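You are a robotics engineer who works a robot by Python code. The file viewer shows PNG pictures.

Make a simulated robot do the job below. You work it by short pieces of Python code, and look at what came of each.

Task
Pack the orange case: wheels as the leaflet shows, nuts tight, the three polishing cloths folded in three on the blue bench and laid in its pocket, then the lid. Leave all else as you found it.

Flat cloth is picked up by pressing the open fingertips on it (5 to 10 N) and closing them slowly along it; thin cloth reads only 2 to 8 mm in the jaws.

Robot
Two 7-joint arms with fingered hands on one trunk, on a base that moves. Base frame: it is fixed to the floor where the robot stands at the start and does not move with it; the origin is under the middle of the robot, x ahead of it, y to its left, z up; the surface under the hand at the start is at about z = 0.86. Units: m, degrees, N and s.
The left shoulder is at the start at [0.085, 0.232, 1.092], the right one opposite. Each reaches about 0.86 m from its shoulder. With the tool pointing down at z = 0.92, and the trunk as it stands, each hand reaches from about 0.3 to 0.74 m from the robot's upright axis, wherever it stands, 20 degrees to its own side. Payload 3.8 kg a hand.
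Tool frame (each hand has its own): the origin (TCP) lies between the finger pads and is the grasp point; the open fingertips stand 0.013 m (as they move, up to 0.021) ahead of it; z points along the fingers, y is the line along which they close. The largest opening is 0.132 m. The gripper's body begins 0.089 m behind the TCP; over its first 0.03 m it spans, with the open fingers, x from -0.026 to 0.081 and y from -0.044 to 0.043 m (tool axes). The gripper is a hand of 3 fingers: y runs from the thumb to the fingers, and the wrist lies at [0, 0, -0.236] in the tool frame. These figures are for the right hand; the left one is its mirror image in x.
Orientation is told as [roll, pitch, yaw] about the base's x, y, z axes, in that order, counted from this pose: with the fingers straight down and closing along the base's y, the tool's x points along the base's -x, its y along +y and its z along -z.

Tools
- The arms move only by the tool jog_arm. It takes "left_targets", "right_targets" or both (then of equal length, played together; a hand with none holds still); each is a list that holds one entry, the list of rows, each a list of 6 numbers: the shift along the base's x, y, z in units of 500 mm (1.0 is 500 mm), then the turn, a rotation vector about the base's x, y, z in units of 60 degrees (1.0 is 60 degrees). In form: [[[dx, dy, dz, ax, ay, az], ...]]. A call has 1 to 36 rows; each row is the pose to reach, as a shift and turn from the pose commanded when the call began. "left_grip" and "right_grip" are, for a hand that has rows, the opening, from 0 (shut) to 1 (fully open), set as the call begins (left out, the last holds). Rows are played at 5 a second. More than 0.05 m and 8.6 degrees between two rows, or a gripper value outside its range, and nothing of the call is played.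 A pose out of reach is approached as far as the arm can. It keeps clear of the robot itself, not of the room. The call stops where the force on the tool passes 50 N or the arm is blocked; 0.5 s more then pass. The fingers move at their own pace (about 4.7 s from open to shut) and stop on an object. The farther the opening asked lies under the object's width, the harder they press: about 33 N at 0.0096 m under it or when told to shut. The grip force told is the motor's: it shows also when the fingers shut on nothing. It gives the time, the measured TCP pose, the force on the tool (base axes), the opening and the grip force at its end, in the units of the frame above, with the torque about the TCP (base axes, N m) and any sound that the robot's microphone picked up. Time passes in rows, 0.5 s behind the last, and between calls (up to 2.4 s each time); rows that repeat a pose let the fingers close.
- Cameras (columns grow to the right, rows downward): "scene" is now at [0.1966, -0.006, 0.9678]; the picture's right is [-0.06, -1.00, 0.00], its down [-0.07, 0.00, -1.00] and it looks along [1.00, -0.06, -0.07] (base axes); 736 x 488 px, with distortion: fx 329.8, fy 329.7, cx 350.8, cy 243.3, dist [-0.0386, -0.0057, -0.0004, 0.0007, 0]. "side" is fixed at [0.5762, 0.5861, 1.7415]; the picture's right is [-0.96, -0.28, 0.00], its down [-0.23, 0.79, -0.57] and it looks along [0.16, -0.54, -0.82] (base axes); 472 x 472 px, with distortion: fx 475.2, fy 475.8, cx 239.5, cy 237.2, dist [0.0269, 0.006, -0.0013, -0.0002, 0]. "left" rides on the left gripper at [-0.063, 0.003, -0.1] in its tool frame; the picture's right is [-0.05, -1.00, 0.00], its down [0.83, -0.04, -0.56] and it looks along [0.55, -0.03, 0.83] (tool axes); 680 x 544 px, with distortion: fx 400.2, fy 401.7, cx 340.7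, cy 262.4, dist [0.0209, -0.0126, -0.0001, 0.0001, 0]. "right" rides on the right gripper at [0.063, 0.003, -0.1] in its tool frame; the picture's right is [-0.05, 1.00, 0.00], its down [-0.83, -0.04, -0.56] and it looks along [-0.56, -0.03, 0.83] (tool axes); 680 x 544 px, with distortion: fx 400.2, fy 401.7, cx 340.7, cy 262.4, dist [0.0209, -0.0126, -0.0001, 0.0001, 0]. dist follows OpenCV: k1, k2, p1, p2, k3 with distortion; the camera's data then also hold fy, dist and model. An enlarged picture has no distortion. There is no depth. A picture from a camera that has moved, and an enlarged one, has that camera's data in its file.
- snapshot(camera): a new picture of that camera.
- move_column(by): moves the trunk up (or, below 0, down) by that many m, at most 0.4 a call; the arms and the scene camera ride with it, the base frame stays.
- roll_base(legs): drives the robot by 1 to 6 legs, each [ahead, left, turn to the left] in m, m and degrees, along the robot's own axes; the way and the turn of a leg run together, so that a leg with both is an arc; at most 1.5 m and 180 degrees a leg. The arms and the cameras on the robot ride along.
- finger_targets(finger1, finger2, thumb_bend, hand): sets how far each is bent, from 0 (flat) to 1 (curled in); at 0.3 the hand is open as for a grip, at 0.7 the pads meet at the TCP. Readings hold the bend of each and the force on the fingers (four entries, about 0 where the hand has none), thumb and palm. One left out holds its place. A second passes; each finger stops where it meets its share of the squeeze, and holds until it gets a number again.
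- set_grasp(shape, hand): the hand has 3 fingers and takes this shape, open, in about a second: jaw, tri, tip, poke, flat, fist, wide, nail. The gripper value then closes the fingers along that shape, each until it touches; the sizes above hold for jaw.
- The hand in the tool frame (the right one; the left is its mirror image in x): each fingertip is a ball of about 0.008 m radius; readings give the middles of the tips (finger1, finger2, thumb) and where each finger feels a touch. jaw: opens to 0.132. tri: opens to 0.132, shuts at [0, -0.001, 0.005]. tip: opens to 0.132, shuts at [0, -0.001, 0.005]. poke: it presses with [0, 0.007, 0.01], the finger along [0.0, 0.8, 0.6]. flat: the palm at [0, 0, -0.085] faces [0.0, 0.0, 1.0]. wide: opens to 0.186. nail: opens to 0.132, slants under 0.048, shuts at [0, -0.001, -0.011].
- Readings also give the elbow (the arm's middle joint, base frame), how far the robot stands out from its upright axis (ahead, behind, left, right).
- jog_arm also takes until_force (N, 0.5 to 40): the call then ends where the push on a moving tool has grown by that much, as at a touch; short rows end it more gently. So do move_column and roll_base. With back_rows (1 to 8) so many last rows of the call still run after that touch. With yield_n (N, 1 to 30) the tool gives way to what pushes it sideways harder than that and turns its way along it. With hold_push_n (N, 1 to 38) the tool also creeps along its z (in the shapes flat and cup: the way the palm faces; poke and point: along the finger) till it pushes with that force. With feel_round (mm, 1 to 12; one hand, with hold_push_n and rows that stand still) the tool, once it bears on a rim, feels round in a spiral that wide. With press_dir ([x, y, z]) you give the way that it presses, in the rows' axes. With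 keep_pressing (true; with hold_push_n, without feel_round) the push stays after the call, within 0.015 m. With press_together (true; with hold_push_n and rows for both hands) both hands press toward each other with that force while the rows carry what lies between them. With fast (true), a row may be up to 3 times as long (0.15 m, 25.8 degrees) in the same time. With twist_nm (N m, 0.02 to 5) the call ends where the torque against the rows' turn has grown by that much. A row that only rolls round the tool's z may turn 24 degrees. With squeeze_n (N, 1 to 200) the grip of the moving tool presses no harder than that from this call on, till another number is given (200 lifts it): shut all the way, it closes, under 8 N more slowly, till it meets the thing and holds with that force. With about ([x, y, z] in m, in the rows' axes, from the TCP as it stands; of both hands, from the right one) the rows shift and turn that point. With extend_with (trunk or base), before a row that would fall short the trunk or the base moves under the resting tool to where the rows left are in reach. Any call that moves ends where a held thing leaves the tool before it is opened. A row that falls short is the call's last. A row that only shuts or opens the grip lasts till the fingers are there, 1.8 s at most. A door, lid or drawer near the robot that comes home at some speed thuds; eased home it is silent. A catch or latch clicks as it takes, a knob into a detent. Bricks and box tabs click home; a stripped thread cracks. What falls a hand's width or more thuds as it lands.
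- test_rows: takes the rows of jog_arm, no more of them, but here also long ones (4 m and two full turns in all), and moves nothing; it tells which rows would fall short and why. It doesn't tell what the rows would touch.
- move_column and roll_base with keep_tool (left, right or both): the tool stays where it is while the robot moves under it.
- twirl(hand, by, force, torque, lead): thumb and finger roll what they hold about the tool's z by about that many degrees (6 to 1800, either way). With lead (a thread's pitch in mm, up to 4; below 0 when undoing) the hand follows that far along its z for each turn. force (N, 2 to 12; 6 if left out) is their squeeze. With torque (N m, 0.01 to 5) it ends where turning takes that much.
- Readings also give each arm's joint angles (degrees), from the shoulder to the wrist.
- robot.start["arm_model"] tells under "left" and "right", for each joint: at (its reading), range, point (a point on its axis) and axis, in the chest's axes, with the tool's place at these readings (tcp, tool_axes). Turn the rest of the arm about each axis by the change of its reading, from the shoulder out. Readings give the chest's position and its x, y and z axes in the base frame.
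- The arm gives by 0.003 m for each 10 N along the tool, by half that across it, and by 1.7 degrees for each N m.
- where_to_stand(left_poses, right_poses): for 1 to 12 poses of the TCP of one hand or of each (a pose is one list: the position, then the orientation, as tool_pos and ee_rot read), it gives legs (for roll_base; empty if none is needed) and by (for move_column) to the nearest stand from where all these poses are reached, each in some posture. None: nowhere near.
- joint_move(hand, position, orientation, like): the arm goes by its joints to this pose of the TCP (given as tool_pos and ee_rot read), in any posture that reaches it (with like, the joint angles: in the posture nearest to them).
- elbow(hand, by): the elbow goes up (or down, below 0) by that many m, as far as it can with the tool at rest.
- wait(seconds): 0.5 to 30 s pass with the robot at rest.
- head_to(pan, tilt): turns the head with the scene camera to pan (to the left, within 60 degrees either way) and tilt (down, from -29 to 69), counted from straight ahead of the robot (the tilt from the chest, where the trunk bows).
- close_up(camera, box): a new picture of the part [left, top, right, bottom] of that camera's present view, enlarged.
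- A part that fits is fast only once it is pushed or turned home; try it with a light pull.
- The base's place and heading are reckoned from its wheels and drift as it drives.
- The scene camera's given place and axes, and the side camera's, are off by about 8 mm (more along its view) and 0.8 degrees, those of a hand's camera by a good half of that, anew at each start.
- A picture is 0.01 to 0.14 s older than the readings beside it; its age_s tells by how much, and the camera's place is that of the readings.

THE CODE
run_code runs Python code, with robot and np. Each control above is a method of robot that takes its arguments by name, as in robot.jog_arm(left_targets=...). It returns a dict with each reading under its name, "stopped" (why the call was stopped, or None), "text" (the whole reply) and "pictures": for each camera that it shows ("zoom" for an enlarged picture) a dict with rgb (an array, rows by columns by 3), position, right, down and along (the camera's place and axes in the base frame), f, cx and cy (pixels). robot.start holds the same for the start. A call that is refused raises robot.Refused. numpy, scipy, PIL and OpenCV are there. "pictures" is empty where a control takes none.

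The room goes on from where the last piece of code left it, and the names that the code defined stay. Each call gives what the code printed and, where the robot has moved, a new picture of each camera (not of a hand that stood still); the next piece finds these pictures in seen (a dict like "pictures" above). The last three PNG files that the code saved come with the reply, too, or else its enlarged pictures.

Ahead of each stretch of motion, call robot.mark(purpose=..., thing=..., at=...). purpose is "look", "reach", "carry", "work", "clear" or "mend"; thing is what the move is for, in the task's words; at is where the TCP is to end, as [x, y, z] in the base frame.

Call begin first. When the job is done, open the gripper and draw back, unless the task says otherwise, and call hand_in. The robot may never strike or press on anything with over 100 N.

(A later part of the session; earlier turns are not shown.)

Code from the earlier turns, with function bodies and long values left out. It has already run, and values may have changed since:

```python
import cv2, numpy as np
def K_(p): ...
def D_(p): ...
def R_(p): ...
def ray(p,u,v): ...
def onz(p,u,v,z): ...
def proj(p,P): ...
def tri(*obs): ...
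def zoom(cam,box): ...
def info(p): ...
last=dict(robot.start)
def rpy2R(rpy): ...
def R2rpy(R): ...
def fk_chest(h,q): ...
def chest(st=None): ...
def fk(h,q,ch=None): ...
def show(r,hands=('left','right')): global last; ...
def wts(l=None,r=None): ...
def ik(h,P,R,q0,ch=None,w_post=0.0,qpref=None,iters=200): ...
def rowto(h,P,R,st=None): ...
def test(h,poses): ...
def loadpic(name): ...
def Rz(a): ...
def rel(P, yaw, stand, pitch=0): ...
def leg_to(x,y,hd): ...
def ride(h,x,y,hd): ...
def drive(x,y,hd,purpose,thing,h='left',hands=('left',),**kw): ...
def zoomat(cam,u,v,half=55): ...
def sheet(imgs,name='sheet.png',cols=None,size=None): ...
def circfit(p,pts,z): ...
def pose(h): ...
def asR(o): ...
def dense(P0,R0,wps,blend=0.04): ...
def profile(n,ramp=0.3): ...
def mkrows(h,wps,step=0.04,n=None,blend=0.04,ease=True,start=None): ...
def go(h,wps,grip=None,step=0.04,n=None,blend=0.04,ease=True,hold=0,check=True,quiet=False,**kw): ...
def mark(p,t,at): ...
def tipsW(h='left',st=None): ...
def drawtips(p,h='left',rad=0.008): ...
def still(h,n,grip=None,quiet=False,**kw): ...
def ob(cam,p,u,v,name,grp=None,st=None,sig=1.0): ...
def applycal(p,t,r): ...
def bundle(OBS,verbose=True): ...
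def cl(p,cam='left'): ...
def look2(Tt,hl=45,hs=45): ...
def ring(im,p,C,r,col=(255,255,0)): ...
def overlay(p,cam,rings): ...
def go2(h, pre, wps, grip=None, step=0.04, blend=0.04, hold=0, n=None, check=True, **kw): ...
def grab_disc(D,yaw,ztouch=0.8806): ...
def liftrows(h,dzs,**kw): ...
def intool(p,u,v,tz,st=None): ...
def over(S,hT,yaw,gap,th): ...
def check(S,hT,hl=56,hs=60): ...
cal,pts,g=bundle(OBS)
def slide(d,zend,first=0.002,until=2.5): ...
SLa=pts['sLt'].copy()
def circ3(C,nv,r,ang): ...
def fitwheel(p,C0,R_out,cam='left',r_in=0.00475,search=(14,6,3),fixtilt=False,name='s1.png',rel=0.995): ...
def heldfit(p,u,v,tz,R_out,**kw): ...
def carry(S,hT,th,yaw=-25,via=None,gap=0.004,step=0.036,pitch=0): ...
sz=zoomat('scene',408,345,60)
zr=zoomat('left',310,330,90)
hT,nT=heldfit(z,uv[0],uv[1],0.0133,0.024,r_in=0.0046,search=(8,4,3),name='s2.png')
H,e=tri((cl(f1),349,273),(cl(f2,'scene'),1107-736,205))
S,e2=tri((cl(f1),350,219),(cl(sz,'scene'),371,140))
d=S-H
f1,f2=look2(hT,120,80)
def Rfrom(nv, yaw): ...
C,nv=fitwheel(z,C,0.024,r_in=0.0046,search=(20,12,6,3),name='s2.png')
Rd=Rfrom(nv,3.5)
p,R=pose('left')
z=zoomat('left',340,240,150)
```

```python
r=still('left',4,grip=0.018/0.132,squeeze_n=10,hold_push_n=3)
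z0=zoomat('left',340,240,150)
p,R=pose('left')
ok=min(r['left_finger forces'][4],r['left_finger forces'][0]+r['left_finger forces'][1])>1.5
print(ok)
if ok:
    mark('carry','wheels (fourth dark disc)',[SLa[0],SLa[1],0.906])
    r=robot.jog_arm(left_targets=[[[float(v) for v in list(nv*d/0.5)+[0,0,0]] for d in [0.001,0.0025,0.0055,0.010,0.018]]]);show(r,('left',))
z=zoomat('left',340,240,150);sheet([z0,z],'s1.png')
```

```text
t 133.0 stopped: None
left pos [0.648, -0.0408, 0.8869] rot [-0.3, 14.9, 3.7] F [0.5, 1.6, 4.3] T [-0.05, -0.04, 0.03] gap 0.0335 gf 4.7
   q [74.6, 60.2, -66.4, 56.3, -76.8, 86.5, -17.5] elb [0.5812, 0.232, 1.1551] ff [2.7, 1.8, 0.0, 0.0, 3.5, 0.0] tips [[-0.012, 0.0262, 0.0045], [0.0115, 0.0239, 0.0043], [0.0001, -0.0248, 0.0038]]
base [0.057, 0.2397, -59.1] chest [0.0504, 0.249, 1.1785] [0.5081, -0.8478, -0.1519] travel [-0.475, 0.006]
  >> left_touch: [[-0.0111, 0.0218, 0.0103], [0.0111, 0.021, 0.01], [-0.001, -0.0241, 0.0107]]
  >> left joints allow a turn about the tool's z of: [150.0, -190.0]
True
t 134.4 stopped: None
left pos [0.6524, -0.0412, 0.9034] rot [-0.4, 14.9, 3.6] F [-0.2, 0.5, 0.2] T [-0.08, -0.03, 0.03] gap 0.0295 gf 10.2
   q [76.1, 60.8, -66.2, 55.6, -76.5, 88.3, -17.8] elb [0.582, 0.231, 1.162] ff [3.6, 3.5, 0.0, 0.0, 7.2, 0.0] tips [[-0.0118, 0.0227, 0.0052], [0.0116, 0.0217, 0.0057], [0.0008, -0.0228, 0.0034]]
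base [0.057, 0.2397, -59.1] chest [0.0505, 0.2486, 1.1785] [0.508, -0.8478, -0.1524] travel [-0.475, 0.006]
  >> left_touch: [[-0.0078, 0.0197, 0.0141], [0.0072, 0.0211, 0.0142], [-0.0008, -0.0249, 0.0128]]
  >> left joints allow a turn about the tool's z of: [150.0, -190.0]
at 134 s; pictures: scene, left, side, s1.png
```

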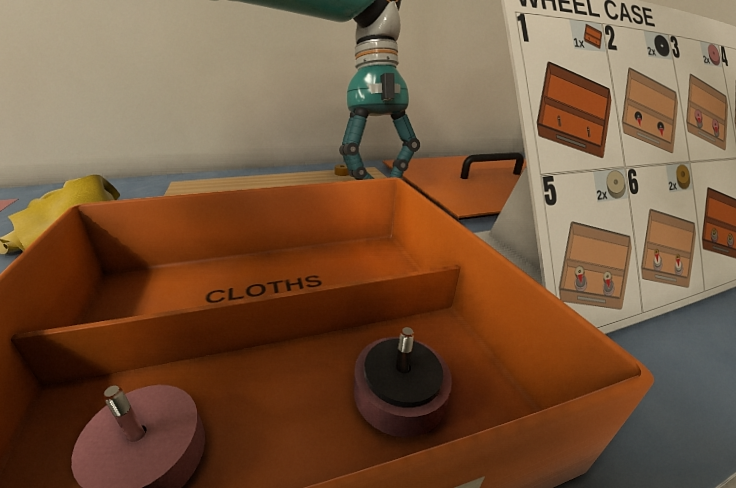

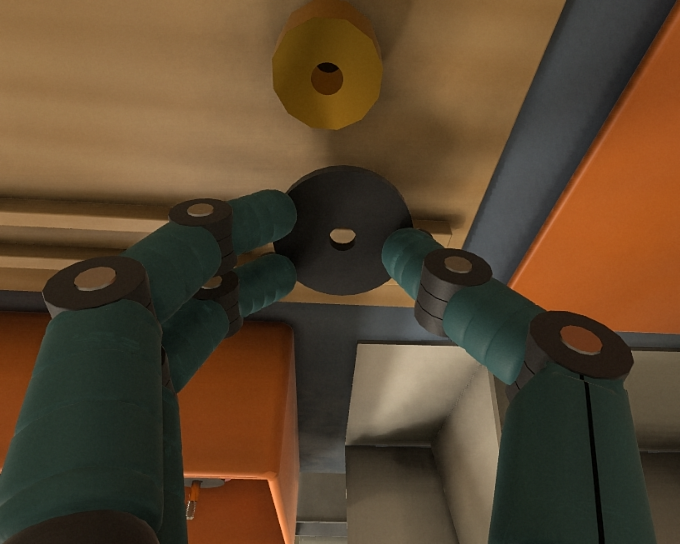

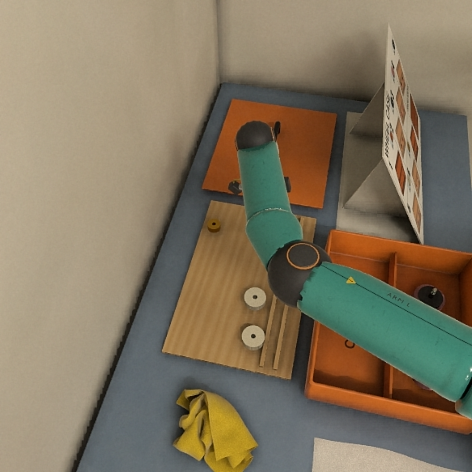

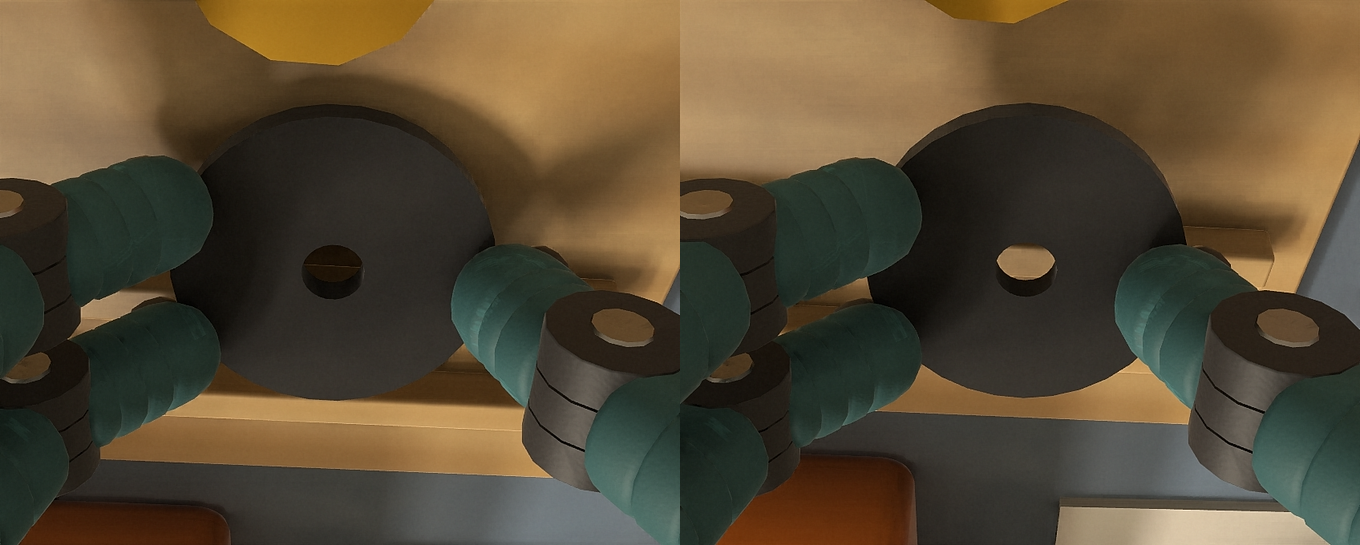

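```python
hT,nT=heldfit(z,346,270,0.0133,0.024,r_in=0.0046,search=(8,4,3),name=None);print(hT,nT)
p,R=pose('left');B_stand=list(last['robot x, y, heading'])
r=go('left',[([p[0]+0.003,p[1]+0.004,0.94],[0,10,0]),([0.60,0.05,0.99],[0,0,-20]),([0.50,0.058,0.99],[0,0,-25])],step=0.03,blend=0.025,quiet=True)
r=robot.roll_base(legs=[leg_to(0.0455,0.388,-59.1)]);show(r,('left',))
sz=zoomat('scene',404,340,60); sz2=zoomat('scene',594,300,60)
sheet([overlay(sz,'scene',[(SLa,0.0028,(0,255,0))]),overlay(sz2,'scene',[(pts['sRt'],0.0028,(0,255,0))])],'s1.png')
```

```text
fit C [ 0.6485 -0.0437  0.8917] tilt(dx,dy) deg [ 9.9 -3.5] inl 53 / 69
[ 0.0009 -0.0021  0.0124] [ 0.0931 -0.0777 -0.9926]
stopped None [0.5, 0.0579, 0.9903]
t 139.2 stopped: None
left pos [0.4893, 0.2028, 0.9898] rot [0.4, -0.2, -24.9] F [-0.4, -0.1, 0.2] T [0.01, -0.07, 0.0] gap 0.0295 gf 10.4
   q [78.2, 83.6, -61.8, 120.9, -82.5, 88.6, -0.2] elb [0.586, 0.485, 1.2311] ff [3.7, 3.5, 0.0, 0.1, 7.0, 0.0] tips [[-0.0118, 0.0227, 0.0052], [0.0116, 0.0217, 0.0057], [0.0008, -0.0228, 0.0034]]
base [0.0433, 0.3821, -59.3] chest [0.0394, 0.3922, 1.1787] [0.5097, -0.8466, -0.1533] travel [-0.475, 0.006]
  >> left_touch: [[-0.0082, 0.0199, 0.0135], [0.0067, 0.0213, 0.0134], [-0.0009, -0.0255, 0.0127]]
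at 139 s; pictures: scene, right, left, side, s1.png
```

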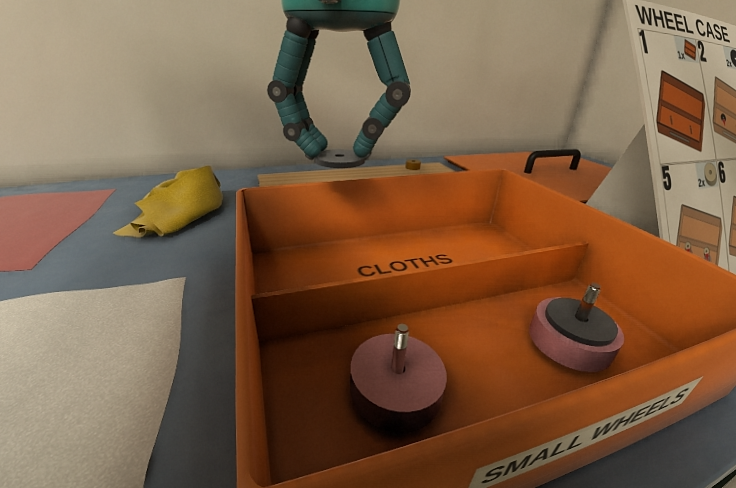

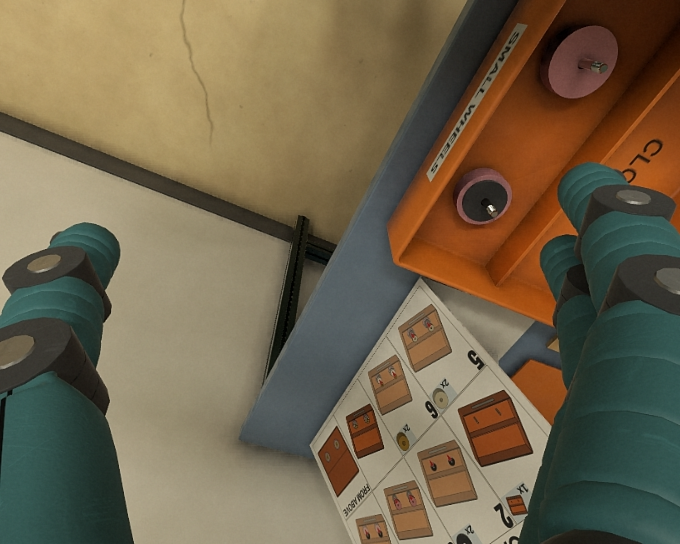

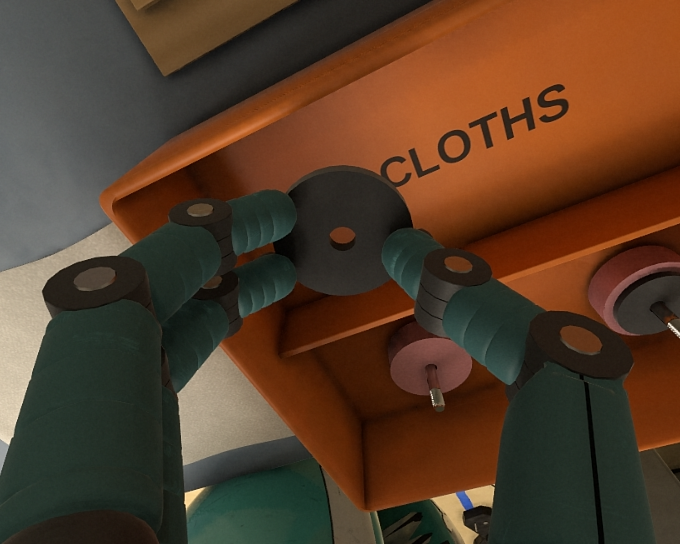

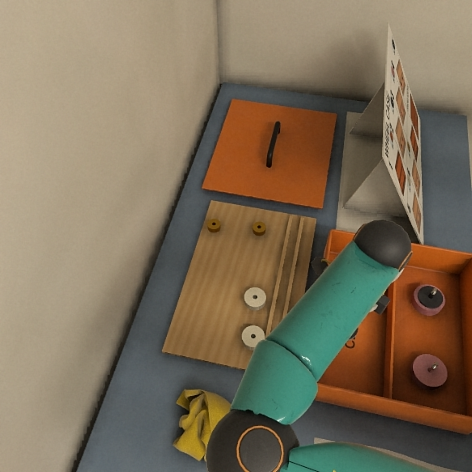

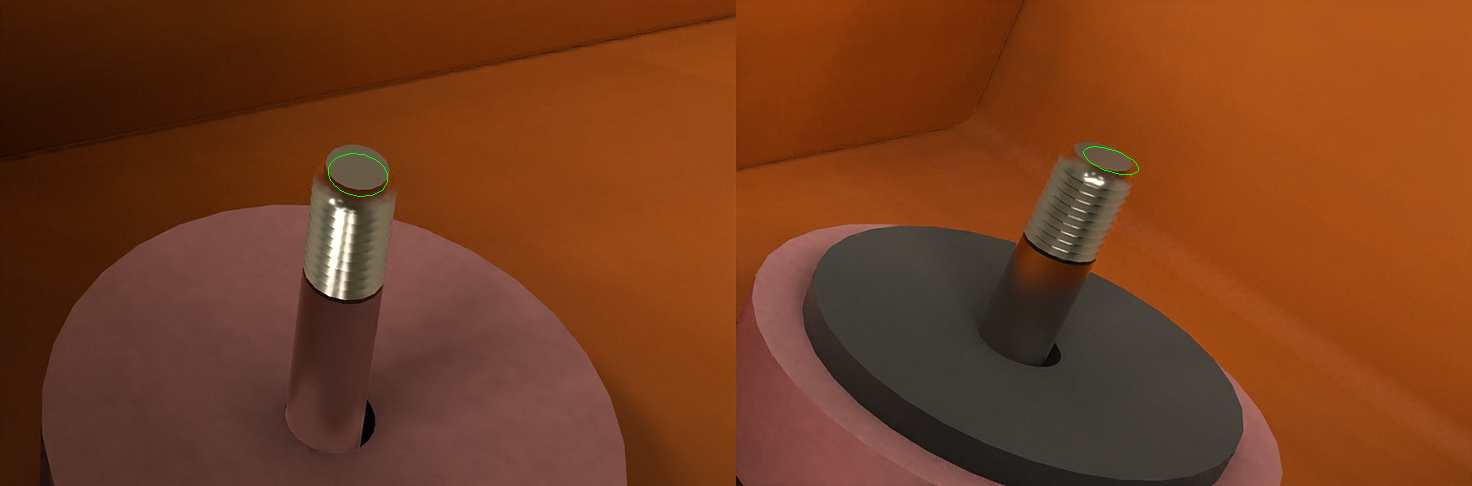

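```python
SLa2=onz(cl(sz,'scene'),357,167,0.923);SRa2=onz(cl(sz2,'scene'),1103-736,157,0.923);print(SLa2,SRa2)
z=zoomat('left',340,240,150)
hT,nT=heldfit(z,346,270,0.0125,0.024,r_in=0.0046,search=(5,3,3),name='s2.png');print(hT,nT)
R=rpy2R([0,0,-25]);T=over(SLa2,hT,-25,0.004,0.005)
r=go('left',[([T[0]+0.05,T[1],0.99],R),([T[0],T[1],0.978],R),(T,R)],step=0.028,blend=0.02,hold=1,quiet=True)
f1,f2=check(SLa2,hT)
```

```text
[0.3164 0.2033 0.923 ] [0.3225 0.0542 0.923 ]
fit C [0.4881 0.2011 0.978 ] tilt(dx,dy) deg [ 0.4 -0.2] inl 121 / 129
[ 0.0004 -0.0021  0.0118] [-0.0106  0.0071 -0.9999]
stopped None [0.3175, 0.2062, 0.9441]
hole [0.3162 0.2045 0.9323] stud [0.3164 0.2033 0.923 ] px [[341.0, 274.0], [359.0, 186.0]] [[369.0, 196.0], [371.0, 266.0]]
at 141 s; pictures: scene, left, side, s2.png, s1.png
```

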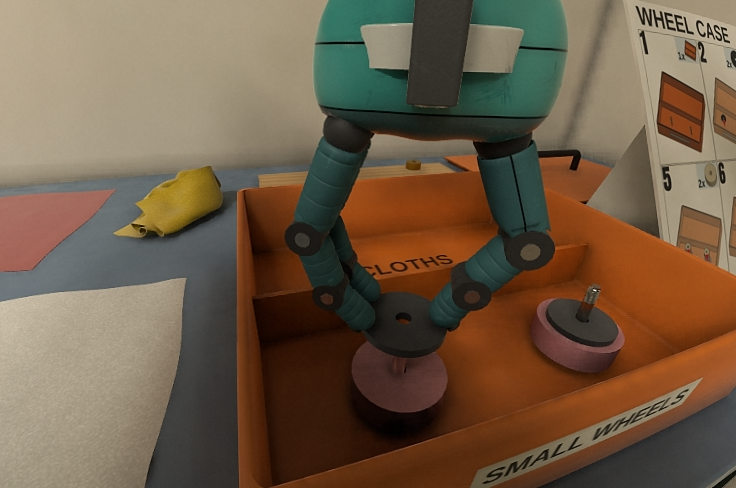

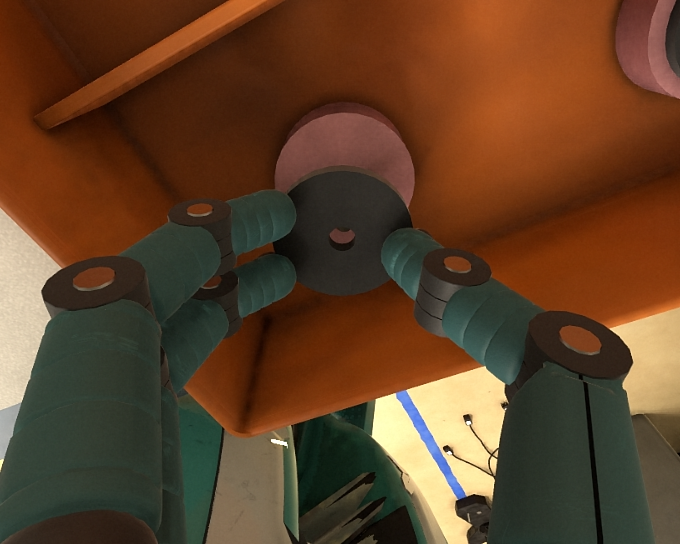

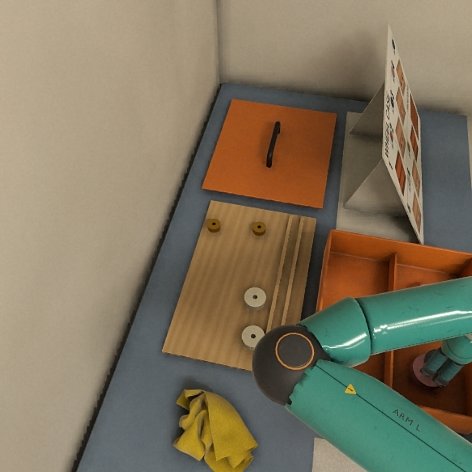

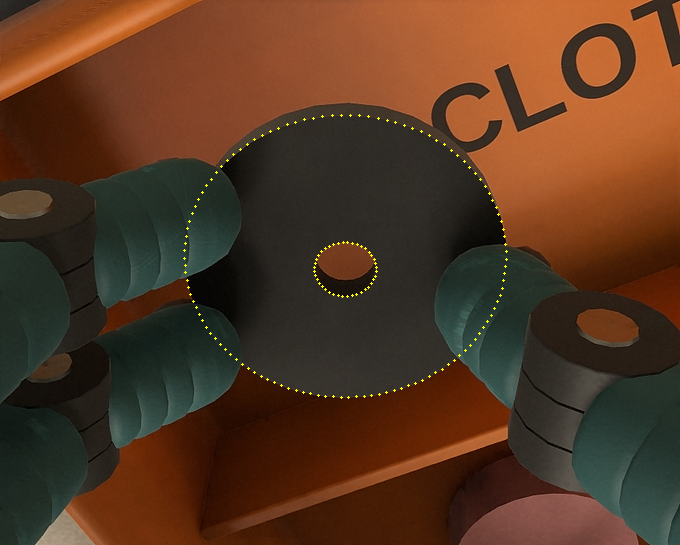

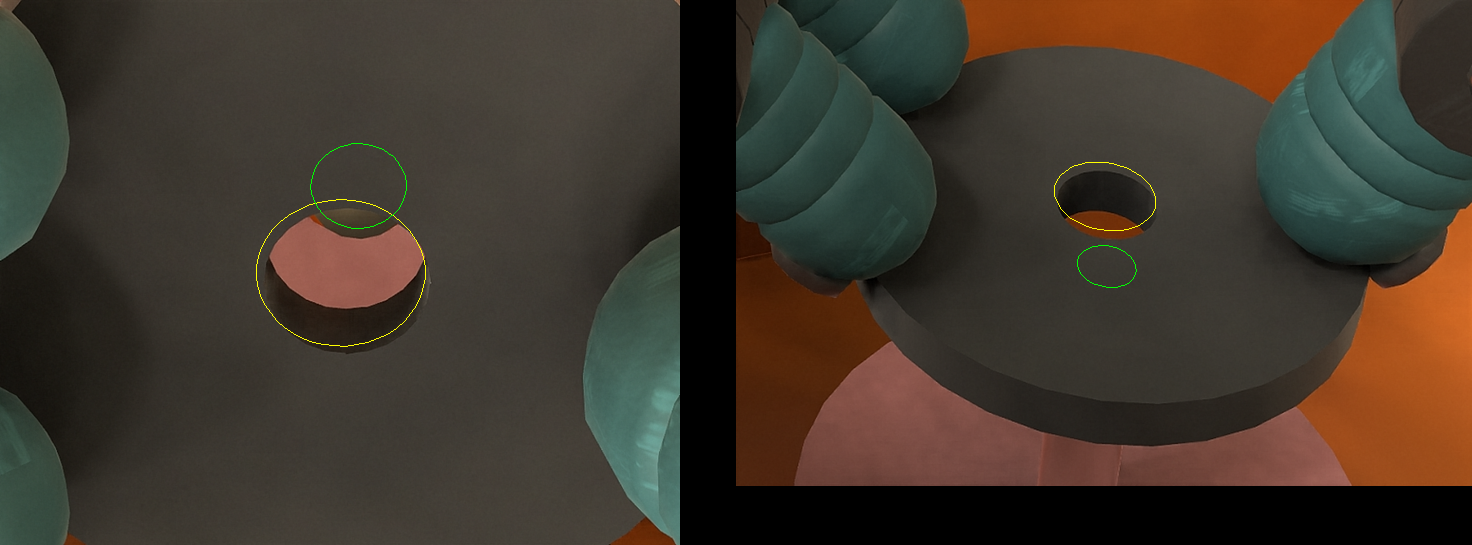

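```python
H,e=tri((cl(f1),347,280),(cl(f2,'scene'),1106-736,204));S,e2=tri((cl(f1),359,196),(cl(sz,'scene'),357,167));d=S-H;print(H,e,S,e2,d)
r=slide(d,0.902,until=3)
f1,f2=look2(hT,120,80);sheet([f1,f2],'s1.png')
p,R=pose('left')
if p[2]<0.909:
    mark('clear','wheels (fourth dark disc)',[p[0],p[1],0.95])
    r=go2('left',2,[([p[0],p[1],0.95],None)],grip=0.06/0.132,step=0.025)
    W2=pts['w2']
    mark('reach','wheels (first white wheel)',[W2[0],W2[1],0.882])
    r=go('left',[([p[0]+0.005,p[1],0.99],None),([0.58,0.215,0.995],[0,0,-10]),([W2[0],W2[1],0.93],[0,0,0])],blend=0.03,hold=1)
    z=zoomat('left',335,200,120)
    C,nv=fitwheel(z,W2,0.0225,r_in=0.0046,search=(24,10,4),name='s2.png')
```

```text
[0.3156 0.2045 0.9318] [0.0001, 0.0001] [0.316  0.2035 0.9234] [0.0, 0.0] [ 0.0004 -0.0011 -0.0084]
t 144.2 stopped: stopped in row 11 (left hand): the force on the tool changed by as much as was asked; the commanded pose now lies on the row's line, as far along as the tool got
left pos [0.3181, 0.205, 0.9057] rot [0.1, 0.2, -25.1] F [-0.4, 0.0, 0.7] T [0.0, -0.07, 0.01] gap 0.03 gf 9.5
   q [77.2, 59.4, -71.2, 136.6, -98.6, 87.1, 37.1] elb [0.5671, 0.3689, 1.1621] ff [4.8, 4.4, 0.0, 0.0, 7.9, 0.1] tips [[-0.0118, 0.0227, 0.0052], [0.0116, 0.0217, 0.0057], [0.0008, -0.0228, 0.0034]]
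base [0.0433, 0.3823, -59.3] chest [0.0391, 0.3937, 1.179] [0.5099, -0.847, -0.1505] travel [-0.476, 0.006]
  >> left_touch: [[-0.008, 0.0197, 0.0134], [0.0071, 0.0194, 0.0126], [-0.0015, -0.0251, 0.0128]]
  >> left joints allow a turn about the tool's z of: [210.0, -140.0]
  >> stopped in row 11 (left hand): the force on the tool changed by as much as was asked; the commanded pose now lies on the row's line, as far along as the tool got
t 146.1 stopped: None
left pos [0.3182, 0.2047, 0.9502] rot [0.0, 0.0, -25.0] F [-0.4, 0.2, 0.0] T [-0.03, -0.06, 0.01] gap 0.06 gf 0.0
   q [81.7, 61.2, -66.6, 137.5, -90.5, 89.6, 37.4] elb [0.5689, 0.3679, 1.1891] ff [0.0, 0.0, 0.1, 0.0, 0.0, 0.0] tips [[-0.0117, 0.0378, 0.005], [0.0124, 0.0385, 0.006], [-0.0002, -0.0388, 0.0039]]
base [0.0433, 0.3823, -59.3] chest [0.0391, 0.3938, 1.1791] [0.5099, -0.847, -0.1504] travel [-0.476, 0.006]
  >> left joints allow a turn about the tool's z of: [210.0, -130.0]
t 149.2 stopped: None
left pos [0.643, 0.22, 0.9295] rot [-0.1, 0.1, -0.1] F [-0.6, 0.1, 0.4] T [-0.03, -0.1, 0.01] gap 0.06 gf 0.1
   q [67.3, 85.7, -63.3, 95.5, -85.6, 81.0, -5.5] elb [0.5861, 0.511, 1.2101] ff [0.0, 0.0, 0.0, 0.0, 0.0, 0.0] tips [[-0.0117, 0.0378, 0.005], [0.0124, 0.0385, 0.006], [-0.0002, -0.0388, 0.0039]]
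base [0.0433, 0.3823, -59.3] chest [0.0389, 0.3941, 1.1795] [0.5101, -0.8473, -0.1479] travel [-0.476, 0.006]
  >> left joints allow a turn about the tool's z of: [160.0, -170.0]
fit C [0.6414 0.2189 0.878 ] tilt(dx,dy) deg [0.3 0. ] inl 162 / 160
at 149 s; pictures: scene, left, side, s1.png, s2.png
```

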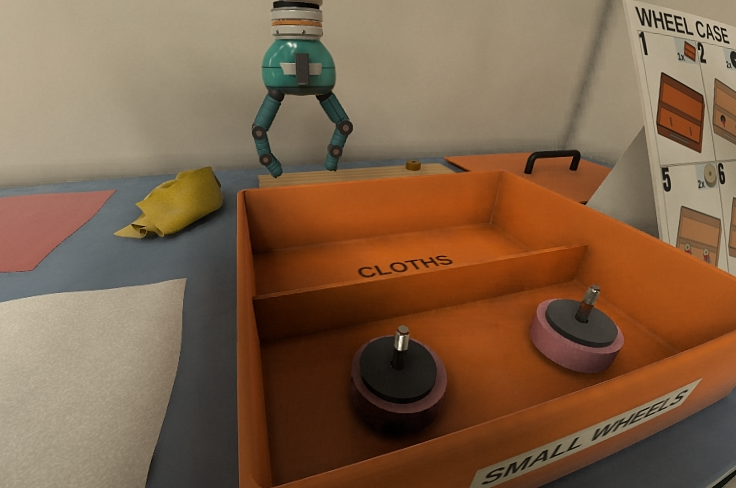

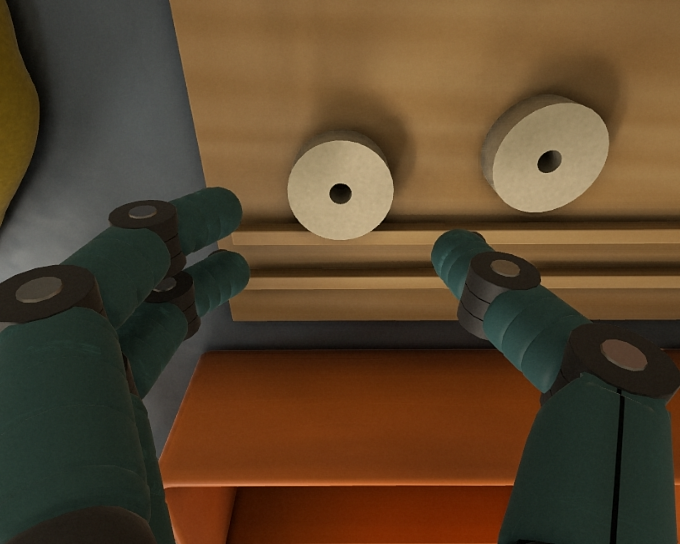

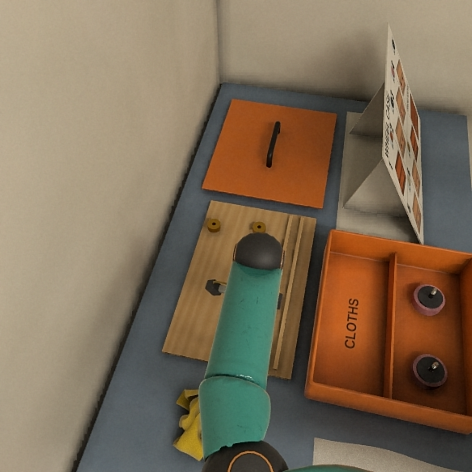

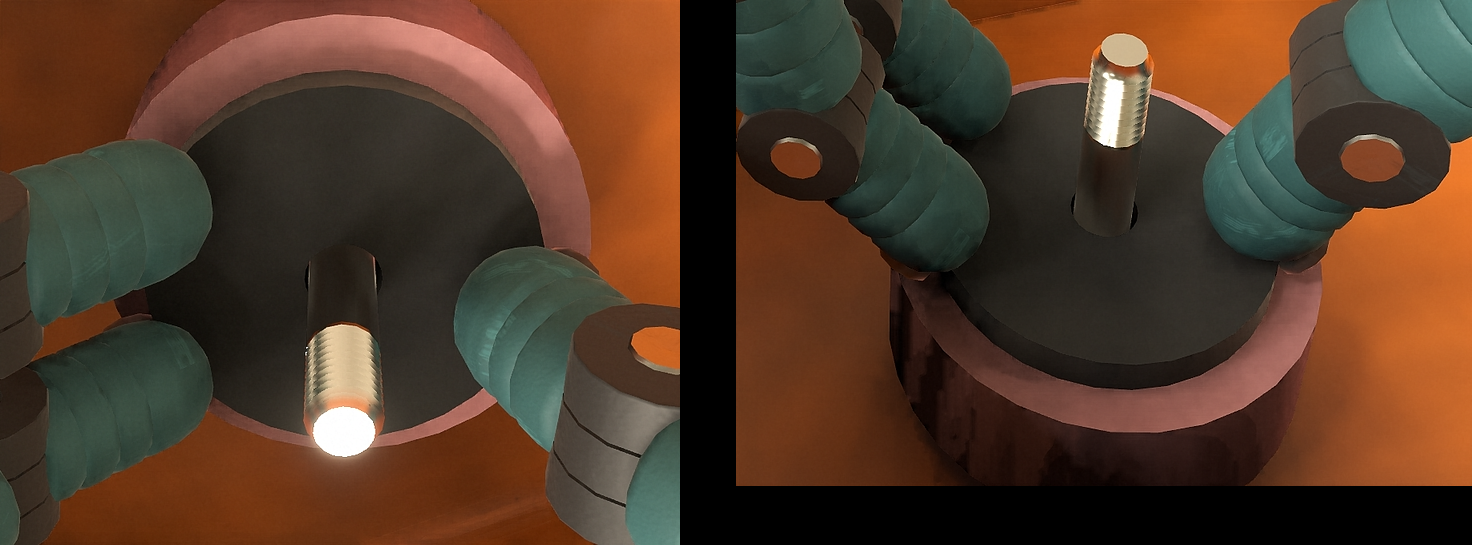

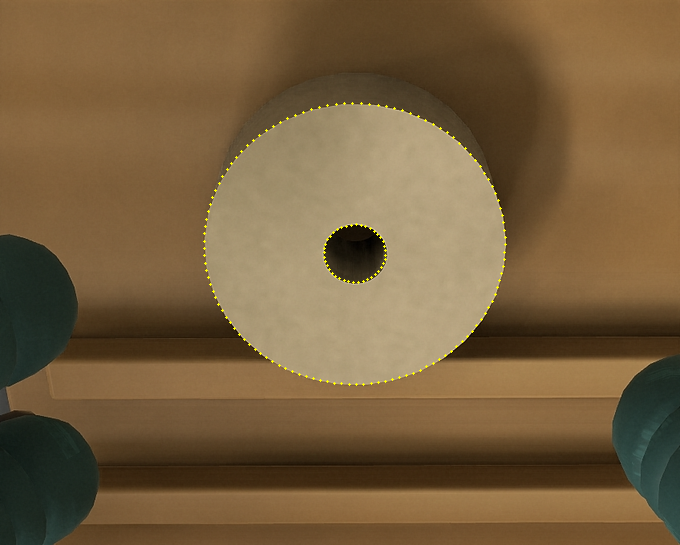

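```python
Lp=seen['left'];W1=onz(cl(Lp),549,161,0.881)
C=onz(cl(z),355,253.5,0.881);print(C,W1)
r=go('left',[([C[0],C[1],0.905],[0,0,0]),([C[0],C[1],0.882],[0,0,0])],step=0.018,blend=0.008,quiet=True)
r=still('left',2,grip=0.025/0.132,squeeze_n=12)
mark('carry','wheels (first white wheel)',[SLa2[0],SLa2[1],0.909])
r=liftrows('left',[0.003,0.009,0.018])
z=zoomat('left',340,255,150)
hT,nT=heldfit(z,335,270,0.001,0.022,r_in=0.0046,search=(24,10,4));print(hT,nT)
```

```text
[0.6428 0.2189 0.881 ] [0.6597 0.137  0.881 ]
stopped None [0.6425, 0.2189, 0.8831]
t 151.5 stopped: None
left pos [0.6424, 0.219, 0.8826] rot [-0.2, 0.1, -0.1] F [-0.4, -0.1, 0.5] T [0.01, -0.06, 0.01] gap 0.0375 gf 12.2
   q [64.7, 83.1, -66.9, 94.1, -88.1, 75.2, -5.3] elb [0.5869, 0.5039, 1.193] ff [4.9, 4.8, 0.0, 0.0, 9.4, 0.0] tips [[-0.0119, 0.0271, 0.0049], [0.0118, 0.0266, 0.0051], [0.0001, -0.026, 0.0031]]
base [0.0433, 0.3823, -59.3] chest [0.0387, 0.3943, 1.1798] [0.5102, -0.8475, -0.1464] travel [-0.476, 0.006]
  >> left_touch: [[-0.0105, 0.0219, 0.0047], [0.0089, 0.0201, 0.0057], [-0.0022, -0.0199, 0.0039]]
  >> left joints allow a turn about the tool's z of: [160.0, -170.0]
t 152.5 stopped: None
left pos [0.6425, 0.2189, 0.9001] rot [-0.2, 0.1, -0.1] F [-0.3, 0.1, -0.5] T [-0.02, -0.06, 0.01] gap 0.0367 gf 12.3
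   q [65.9, 84.1, -66.0, 94.7, -87.1, 77.2, -5.3] elb [0.5869, 0.506, 1.2] ff [4.9, 4.9, 0.1, 0.0, 9.6, 0.0] tips [[-0.0119, 0.0271, 0.0049], [0.0115, 0.0252, 0.0047], [0.0004, -0.0261, 0.0039]]
base [0.0433, 0.3823, -59.3] chest [0.0387, 0.3944, 1.1798] [0.5102, -0.8475, -0.1462] travel [-0.476, 0.006]
  >> left_touch: [[-0.0102, 0.0202, 0.0053], [0.0086, 0.0201, 0.005], [-0.0013, -0.0204, 0.0039]]
  >> left joints allow a turn about the tool's z of: [160.0, -170.0]
fit C [0.6431 0.22   0.8997] tilt(dx,dy) deg [1.5 0.8] inl 141 / 146
[-0.0006  0.0011  0.0004] [-0.0244  0.0113 -0.9996]
at 152 s; pictures: scene, left, side, s1.png
```

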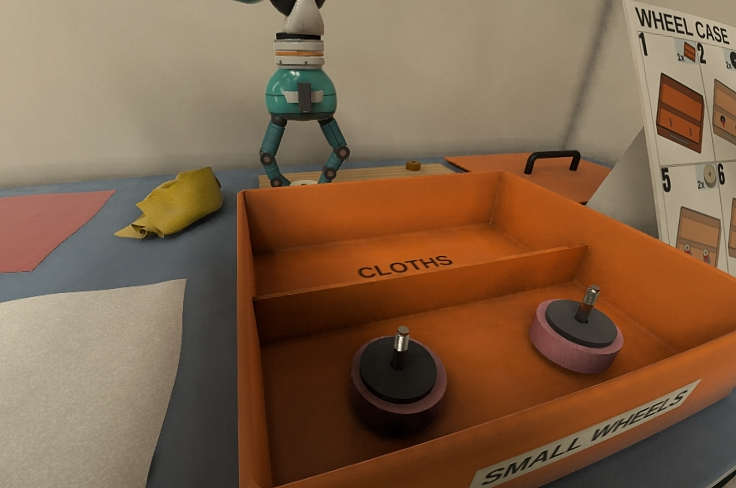

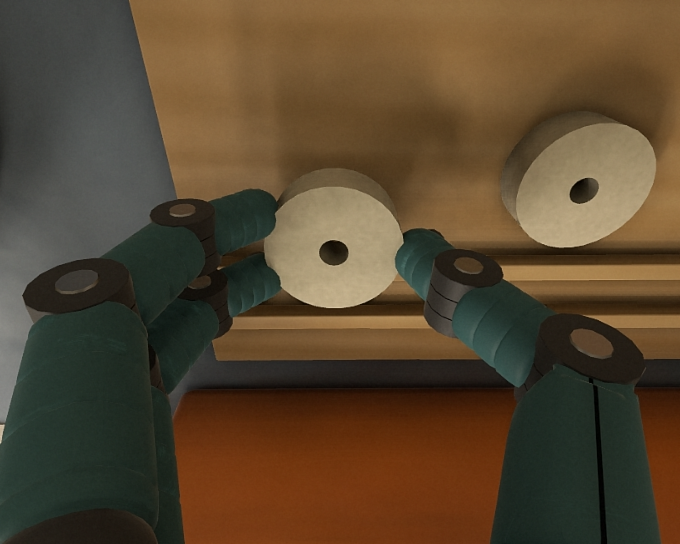

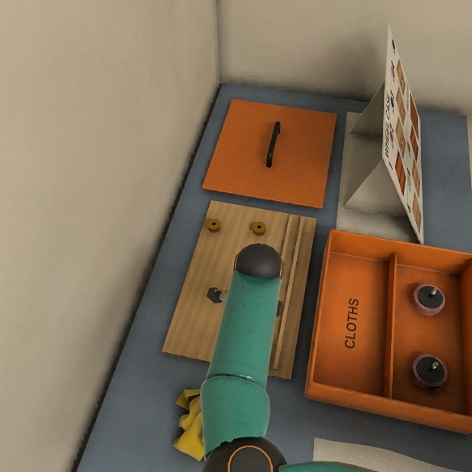

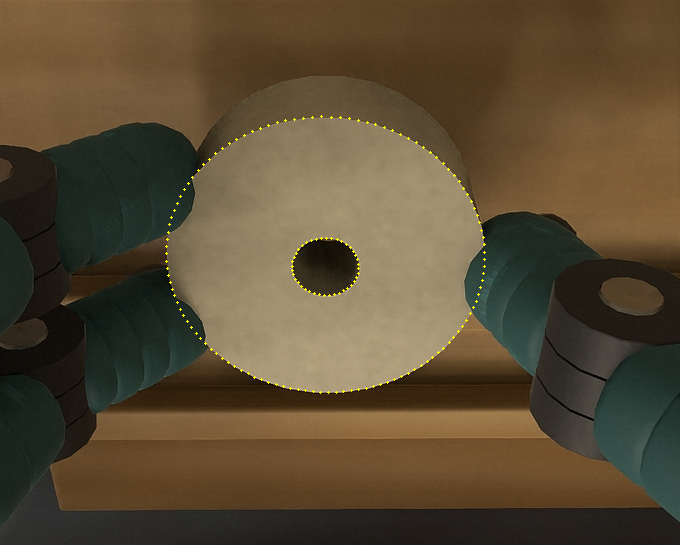

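```python
hT=hT+np.array([0.0005,-0.0002,0.001])
SLa2=S.copy()
d=carry(SLa2,hT,0.016,via=[([0.60,0.216,0.988],[0,0,-8])])
f1,f2=check(SLa2,hT)
```

```text
stopped None [0.3157, 0.2023, 0.9456]
T [0.3156 0.2027 0.9448] resid [-0.0001  0.0004 -0.0208]
hole [0.3161 0.2031 0.9442] stud [0.316  0.2035 0.9234] px [[342.0, 275.0], [343.0, 94.0]] [[367.0, 194.0], [341.0, 368.0]]
at 156 s; pictures: scene, left, side, s1.png
```

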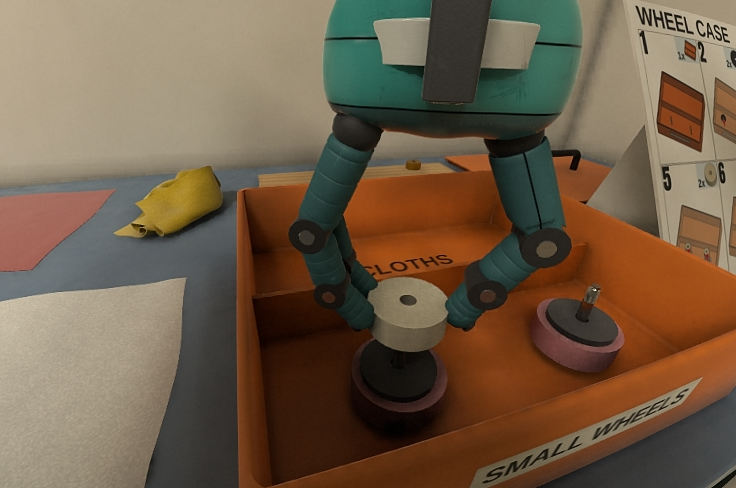

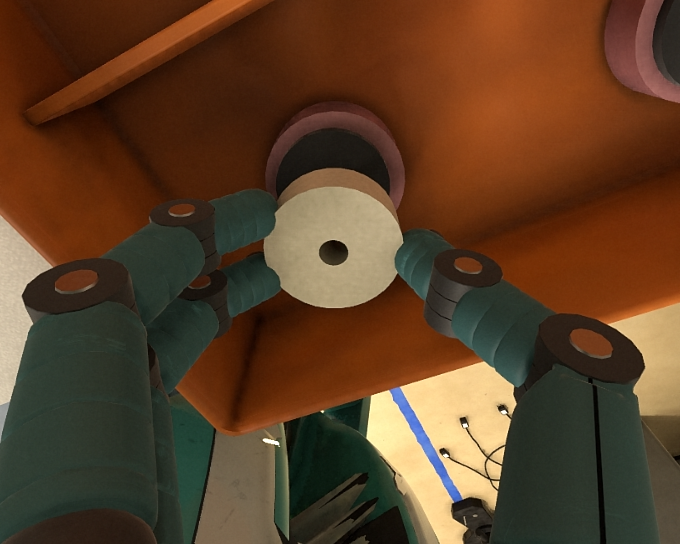

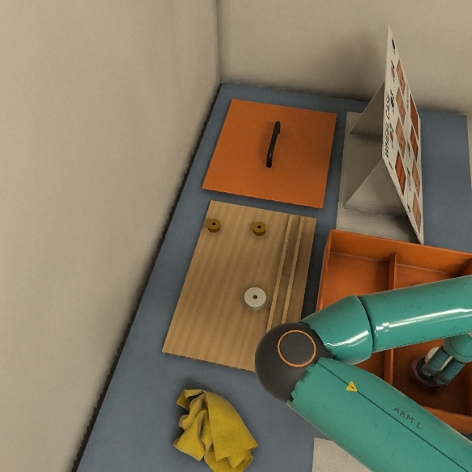

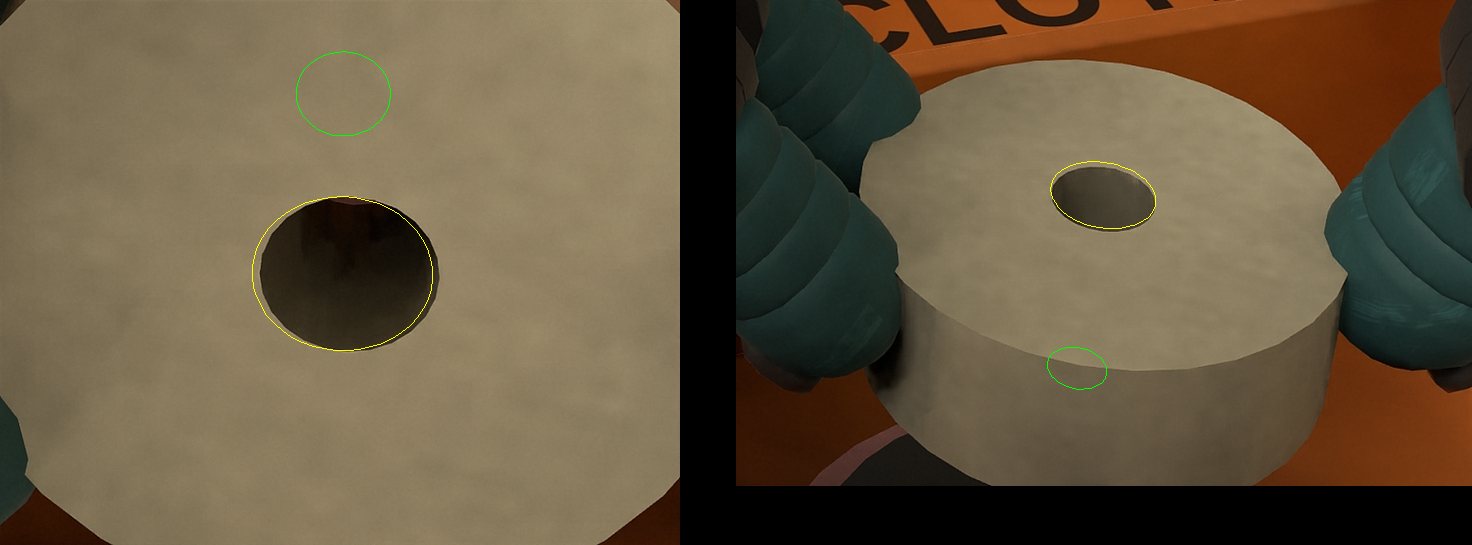

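```python
H,e=tri((cl(f1),349.5,274.5),(cl(f2,'scene'),1103-736,199));p,R=pose('left');Hb=H-R@nT*0.008;d=SLa2-Hb;print(H,e,d)
r=slide(d,0.905,until=4)
f1,f2=look2(hT,120,80);sheet([f1,f2],'s1.png')
p,R=pose('left')
if p[2]<0.9135:
    mark('clear','wheels (first white wheel)',[p[0],p[1],0.95])
    r=go2('left',2,[([p[0],p[1],0.95],None)],grip=0.06/0.132,step=0.022)
    mark('reach','wheels (second white wheel)',[W1[0],W1[1],0.882])
    r=go('left',[([p[0]+0.005,p[1],0.99],None),([0.59,0.15,0.995],[0,0,-15]),([W1[0],W1[1],0.93],[0,0,-10])],blend=0.03,hold=1)
    z=zoomat('left',335,200,120)
    C,nv=fitwheel(z,W1,0.022,r_in=0.0046,search=(24,10,4),name='s2.png')
```

```text
[0.3159 0.203  0.9438] [0.0002, 0.0002] [ 0.0003  0.0005 -0.0124]
t 159.0 stopped: stopped in row 11 (left hand): the force on the tool changed by as much as was asked; the commanded pose now lies on the row's line, as far along as the tool got
left pos [0.3153, 0.203, 0.9107] rot [0.2, -0.2, -24.6] F [-0.4, -0.3, 0.5] T [0.04, -0.08, 0.01] gap 0.0367 gf 12.3
   q [77.6, 58.7, -70.4, 136.6, -98.0, 88.1, 38.3] elb [0.5661, 0.3638, 1.1619] ff [6.2, 4.9, 0.1, 0.0, 10.7, 0.1] tips [[-0.0123, 0.026, 0.0052], [0.0115, 0.0252, 0.0047], [-0.0007, -0.0271, 0.0038]]
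base [0.0433, 0.3823, -59.3] chest [0.0392, 0.3934, 1.179] [0.5098, -0.8469, -0.1514] travel [-0.476, 0.006]
  >> left_touch: [[-0.0107, 0.0206, 0.0043], [0.009, 0.02, 0.0056], [-0.0017, -0.0199, 0.004]]
  >> left joints allow a turn about the tool's z of: [210.0, -140.0]
  >> stopped in row 11 (left hand): the force on the tool changed by as much as was asked; the commanded pose now lies on the row's line, as far along as the tool got
t 161.1 stopped: None
left pos [0.3158, 0.203, 0.95] rot [0.2, -0.2, -24.6] F [-0.5, 0.0, 0.2] T [0.0, -0.08, 0.0] gap 0.0597 gf 0.1
   q [81.6, 60.2, -66.2, 137.3, -90.8, 90.4, 38.5] elb [0.567, 0.3638, 1.186] ff [0.0, 0.1, 0.1, 0.0, 0.1, 0.0] tips [[-0.0121, 0.0381, 0.0053], [0.0118, 0.038, 0.005], [0.0006, -0.0392, 0.0051]]
base [0.0433, 0.3823, -59.3] chest [0.0391, 0.3935, 1.1791] [0.5099, -0.8469, -0.151] travel [-0.476, 0.006]
  >> left joints allow a turn about the tool's z of: [210.0, -130.0]
t 164.2 stopped: None
left pos [0.6602, 0.1376, 0.9296] rot [0.2, -0.2, -10.3] F [-0.5, 0.1, 0.3] T [-0.02, -0.09, -0.01] gap 0.0597 gf 0.0
   q [74.7, 70.5, -64.3, 76.5, -89.5, 86.5, -19.2] elb [0.5841, 0.4259, 1.1851] ff [0.0, 0.0, 0.0, 0.0, 0.1, 0.1] tips [[-0.0121, 0.0381, 0.0053], [0.0118, 0.038, 0.005], [0.0006, -0.0392, 0.0051]]
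base [0.0433, 0.3823, -59.3] chest [0.0392, 0.3935, 1.179] [0.5098, -0.8469, -0.1512] travel [-0.476, 0.006]
  >> left joints allow a turn about the tool's z of: [150.0, -190.0]
fit C [0.661  0.136  0.8821] tilt(dx,dy) deg [-0.   0.2] inl 162 / 160
at 164 s; pictures: scene, left, side, s1.png, s2.png
```

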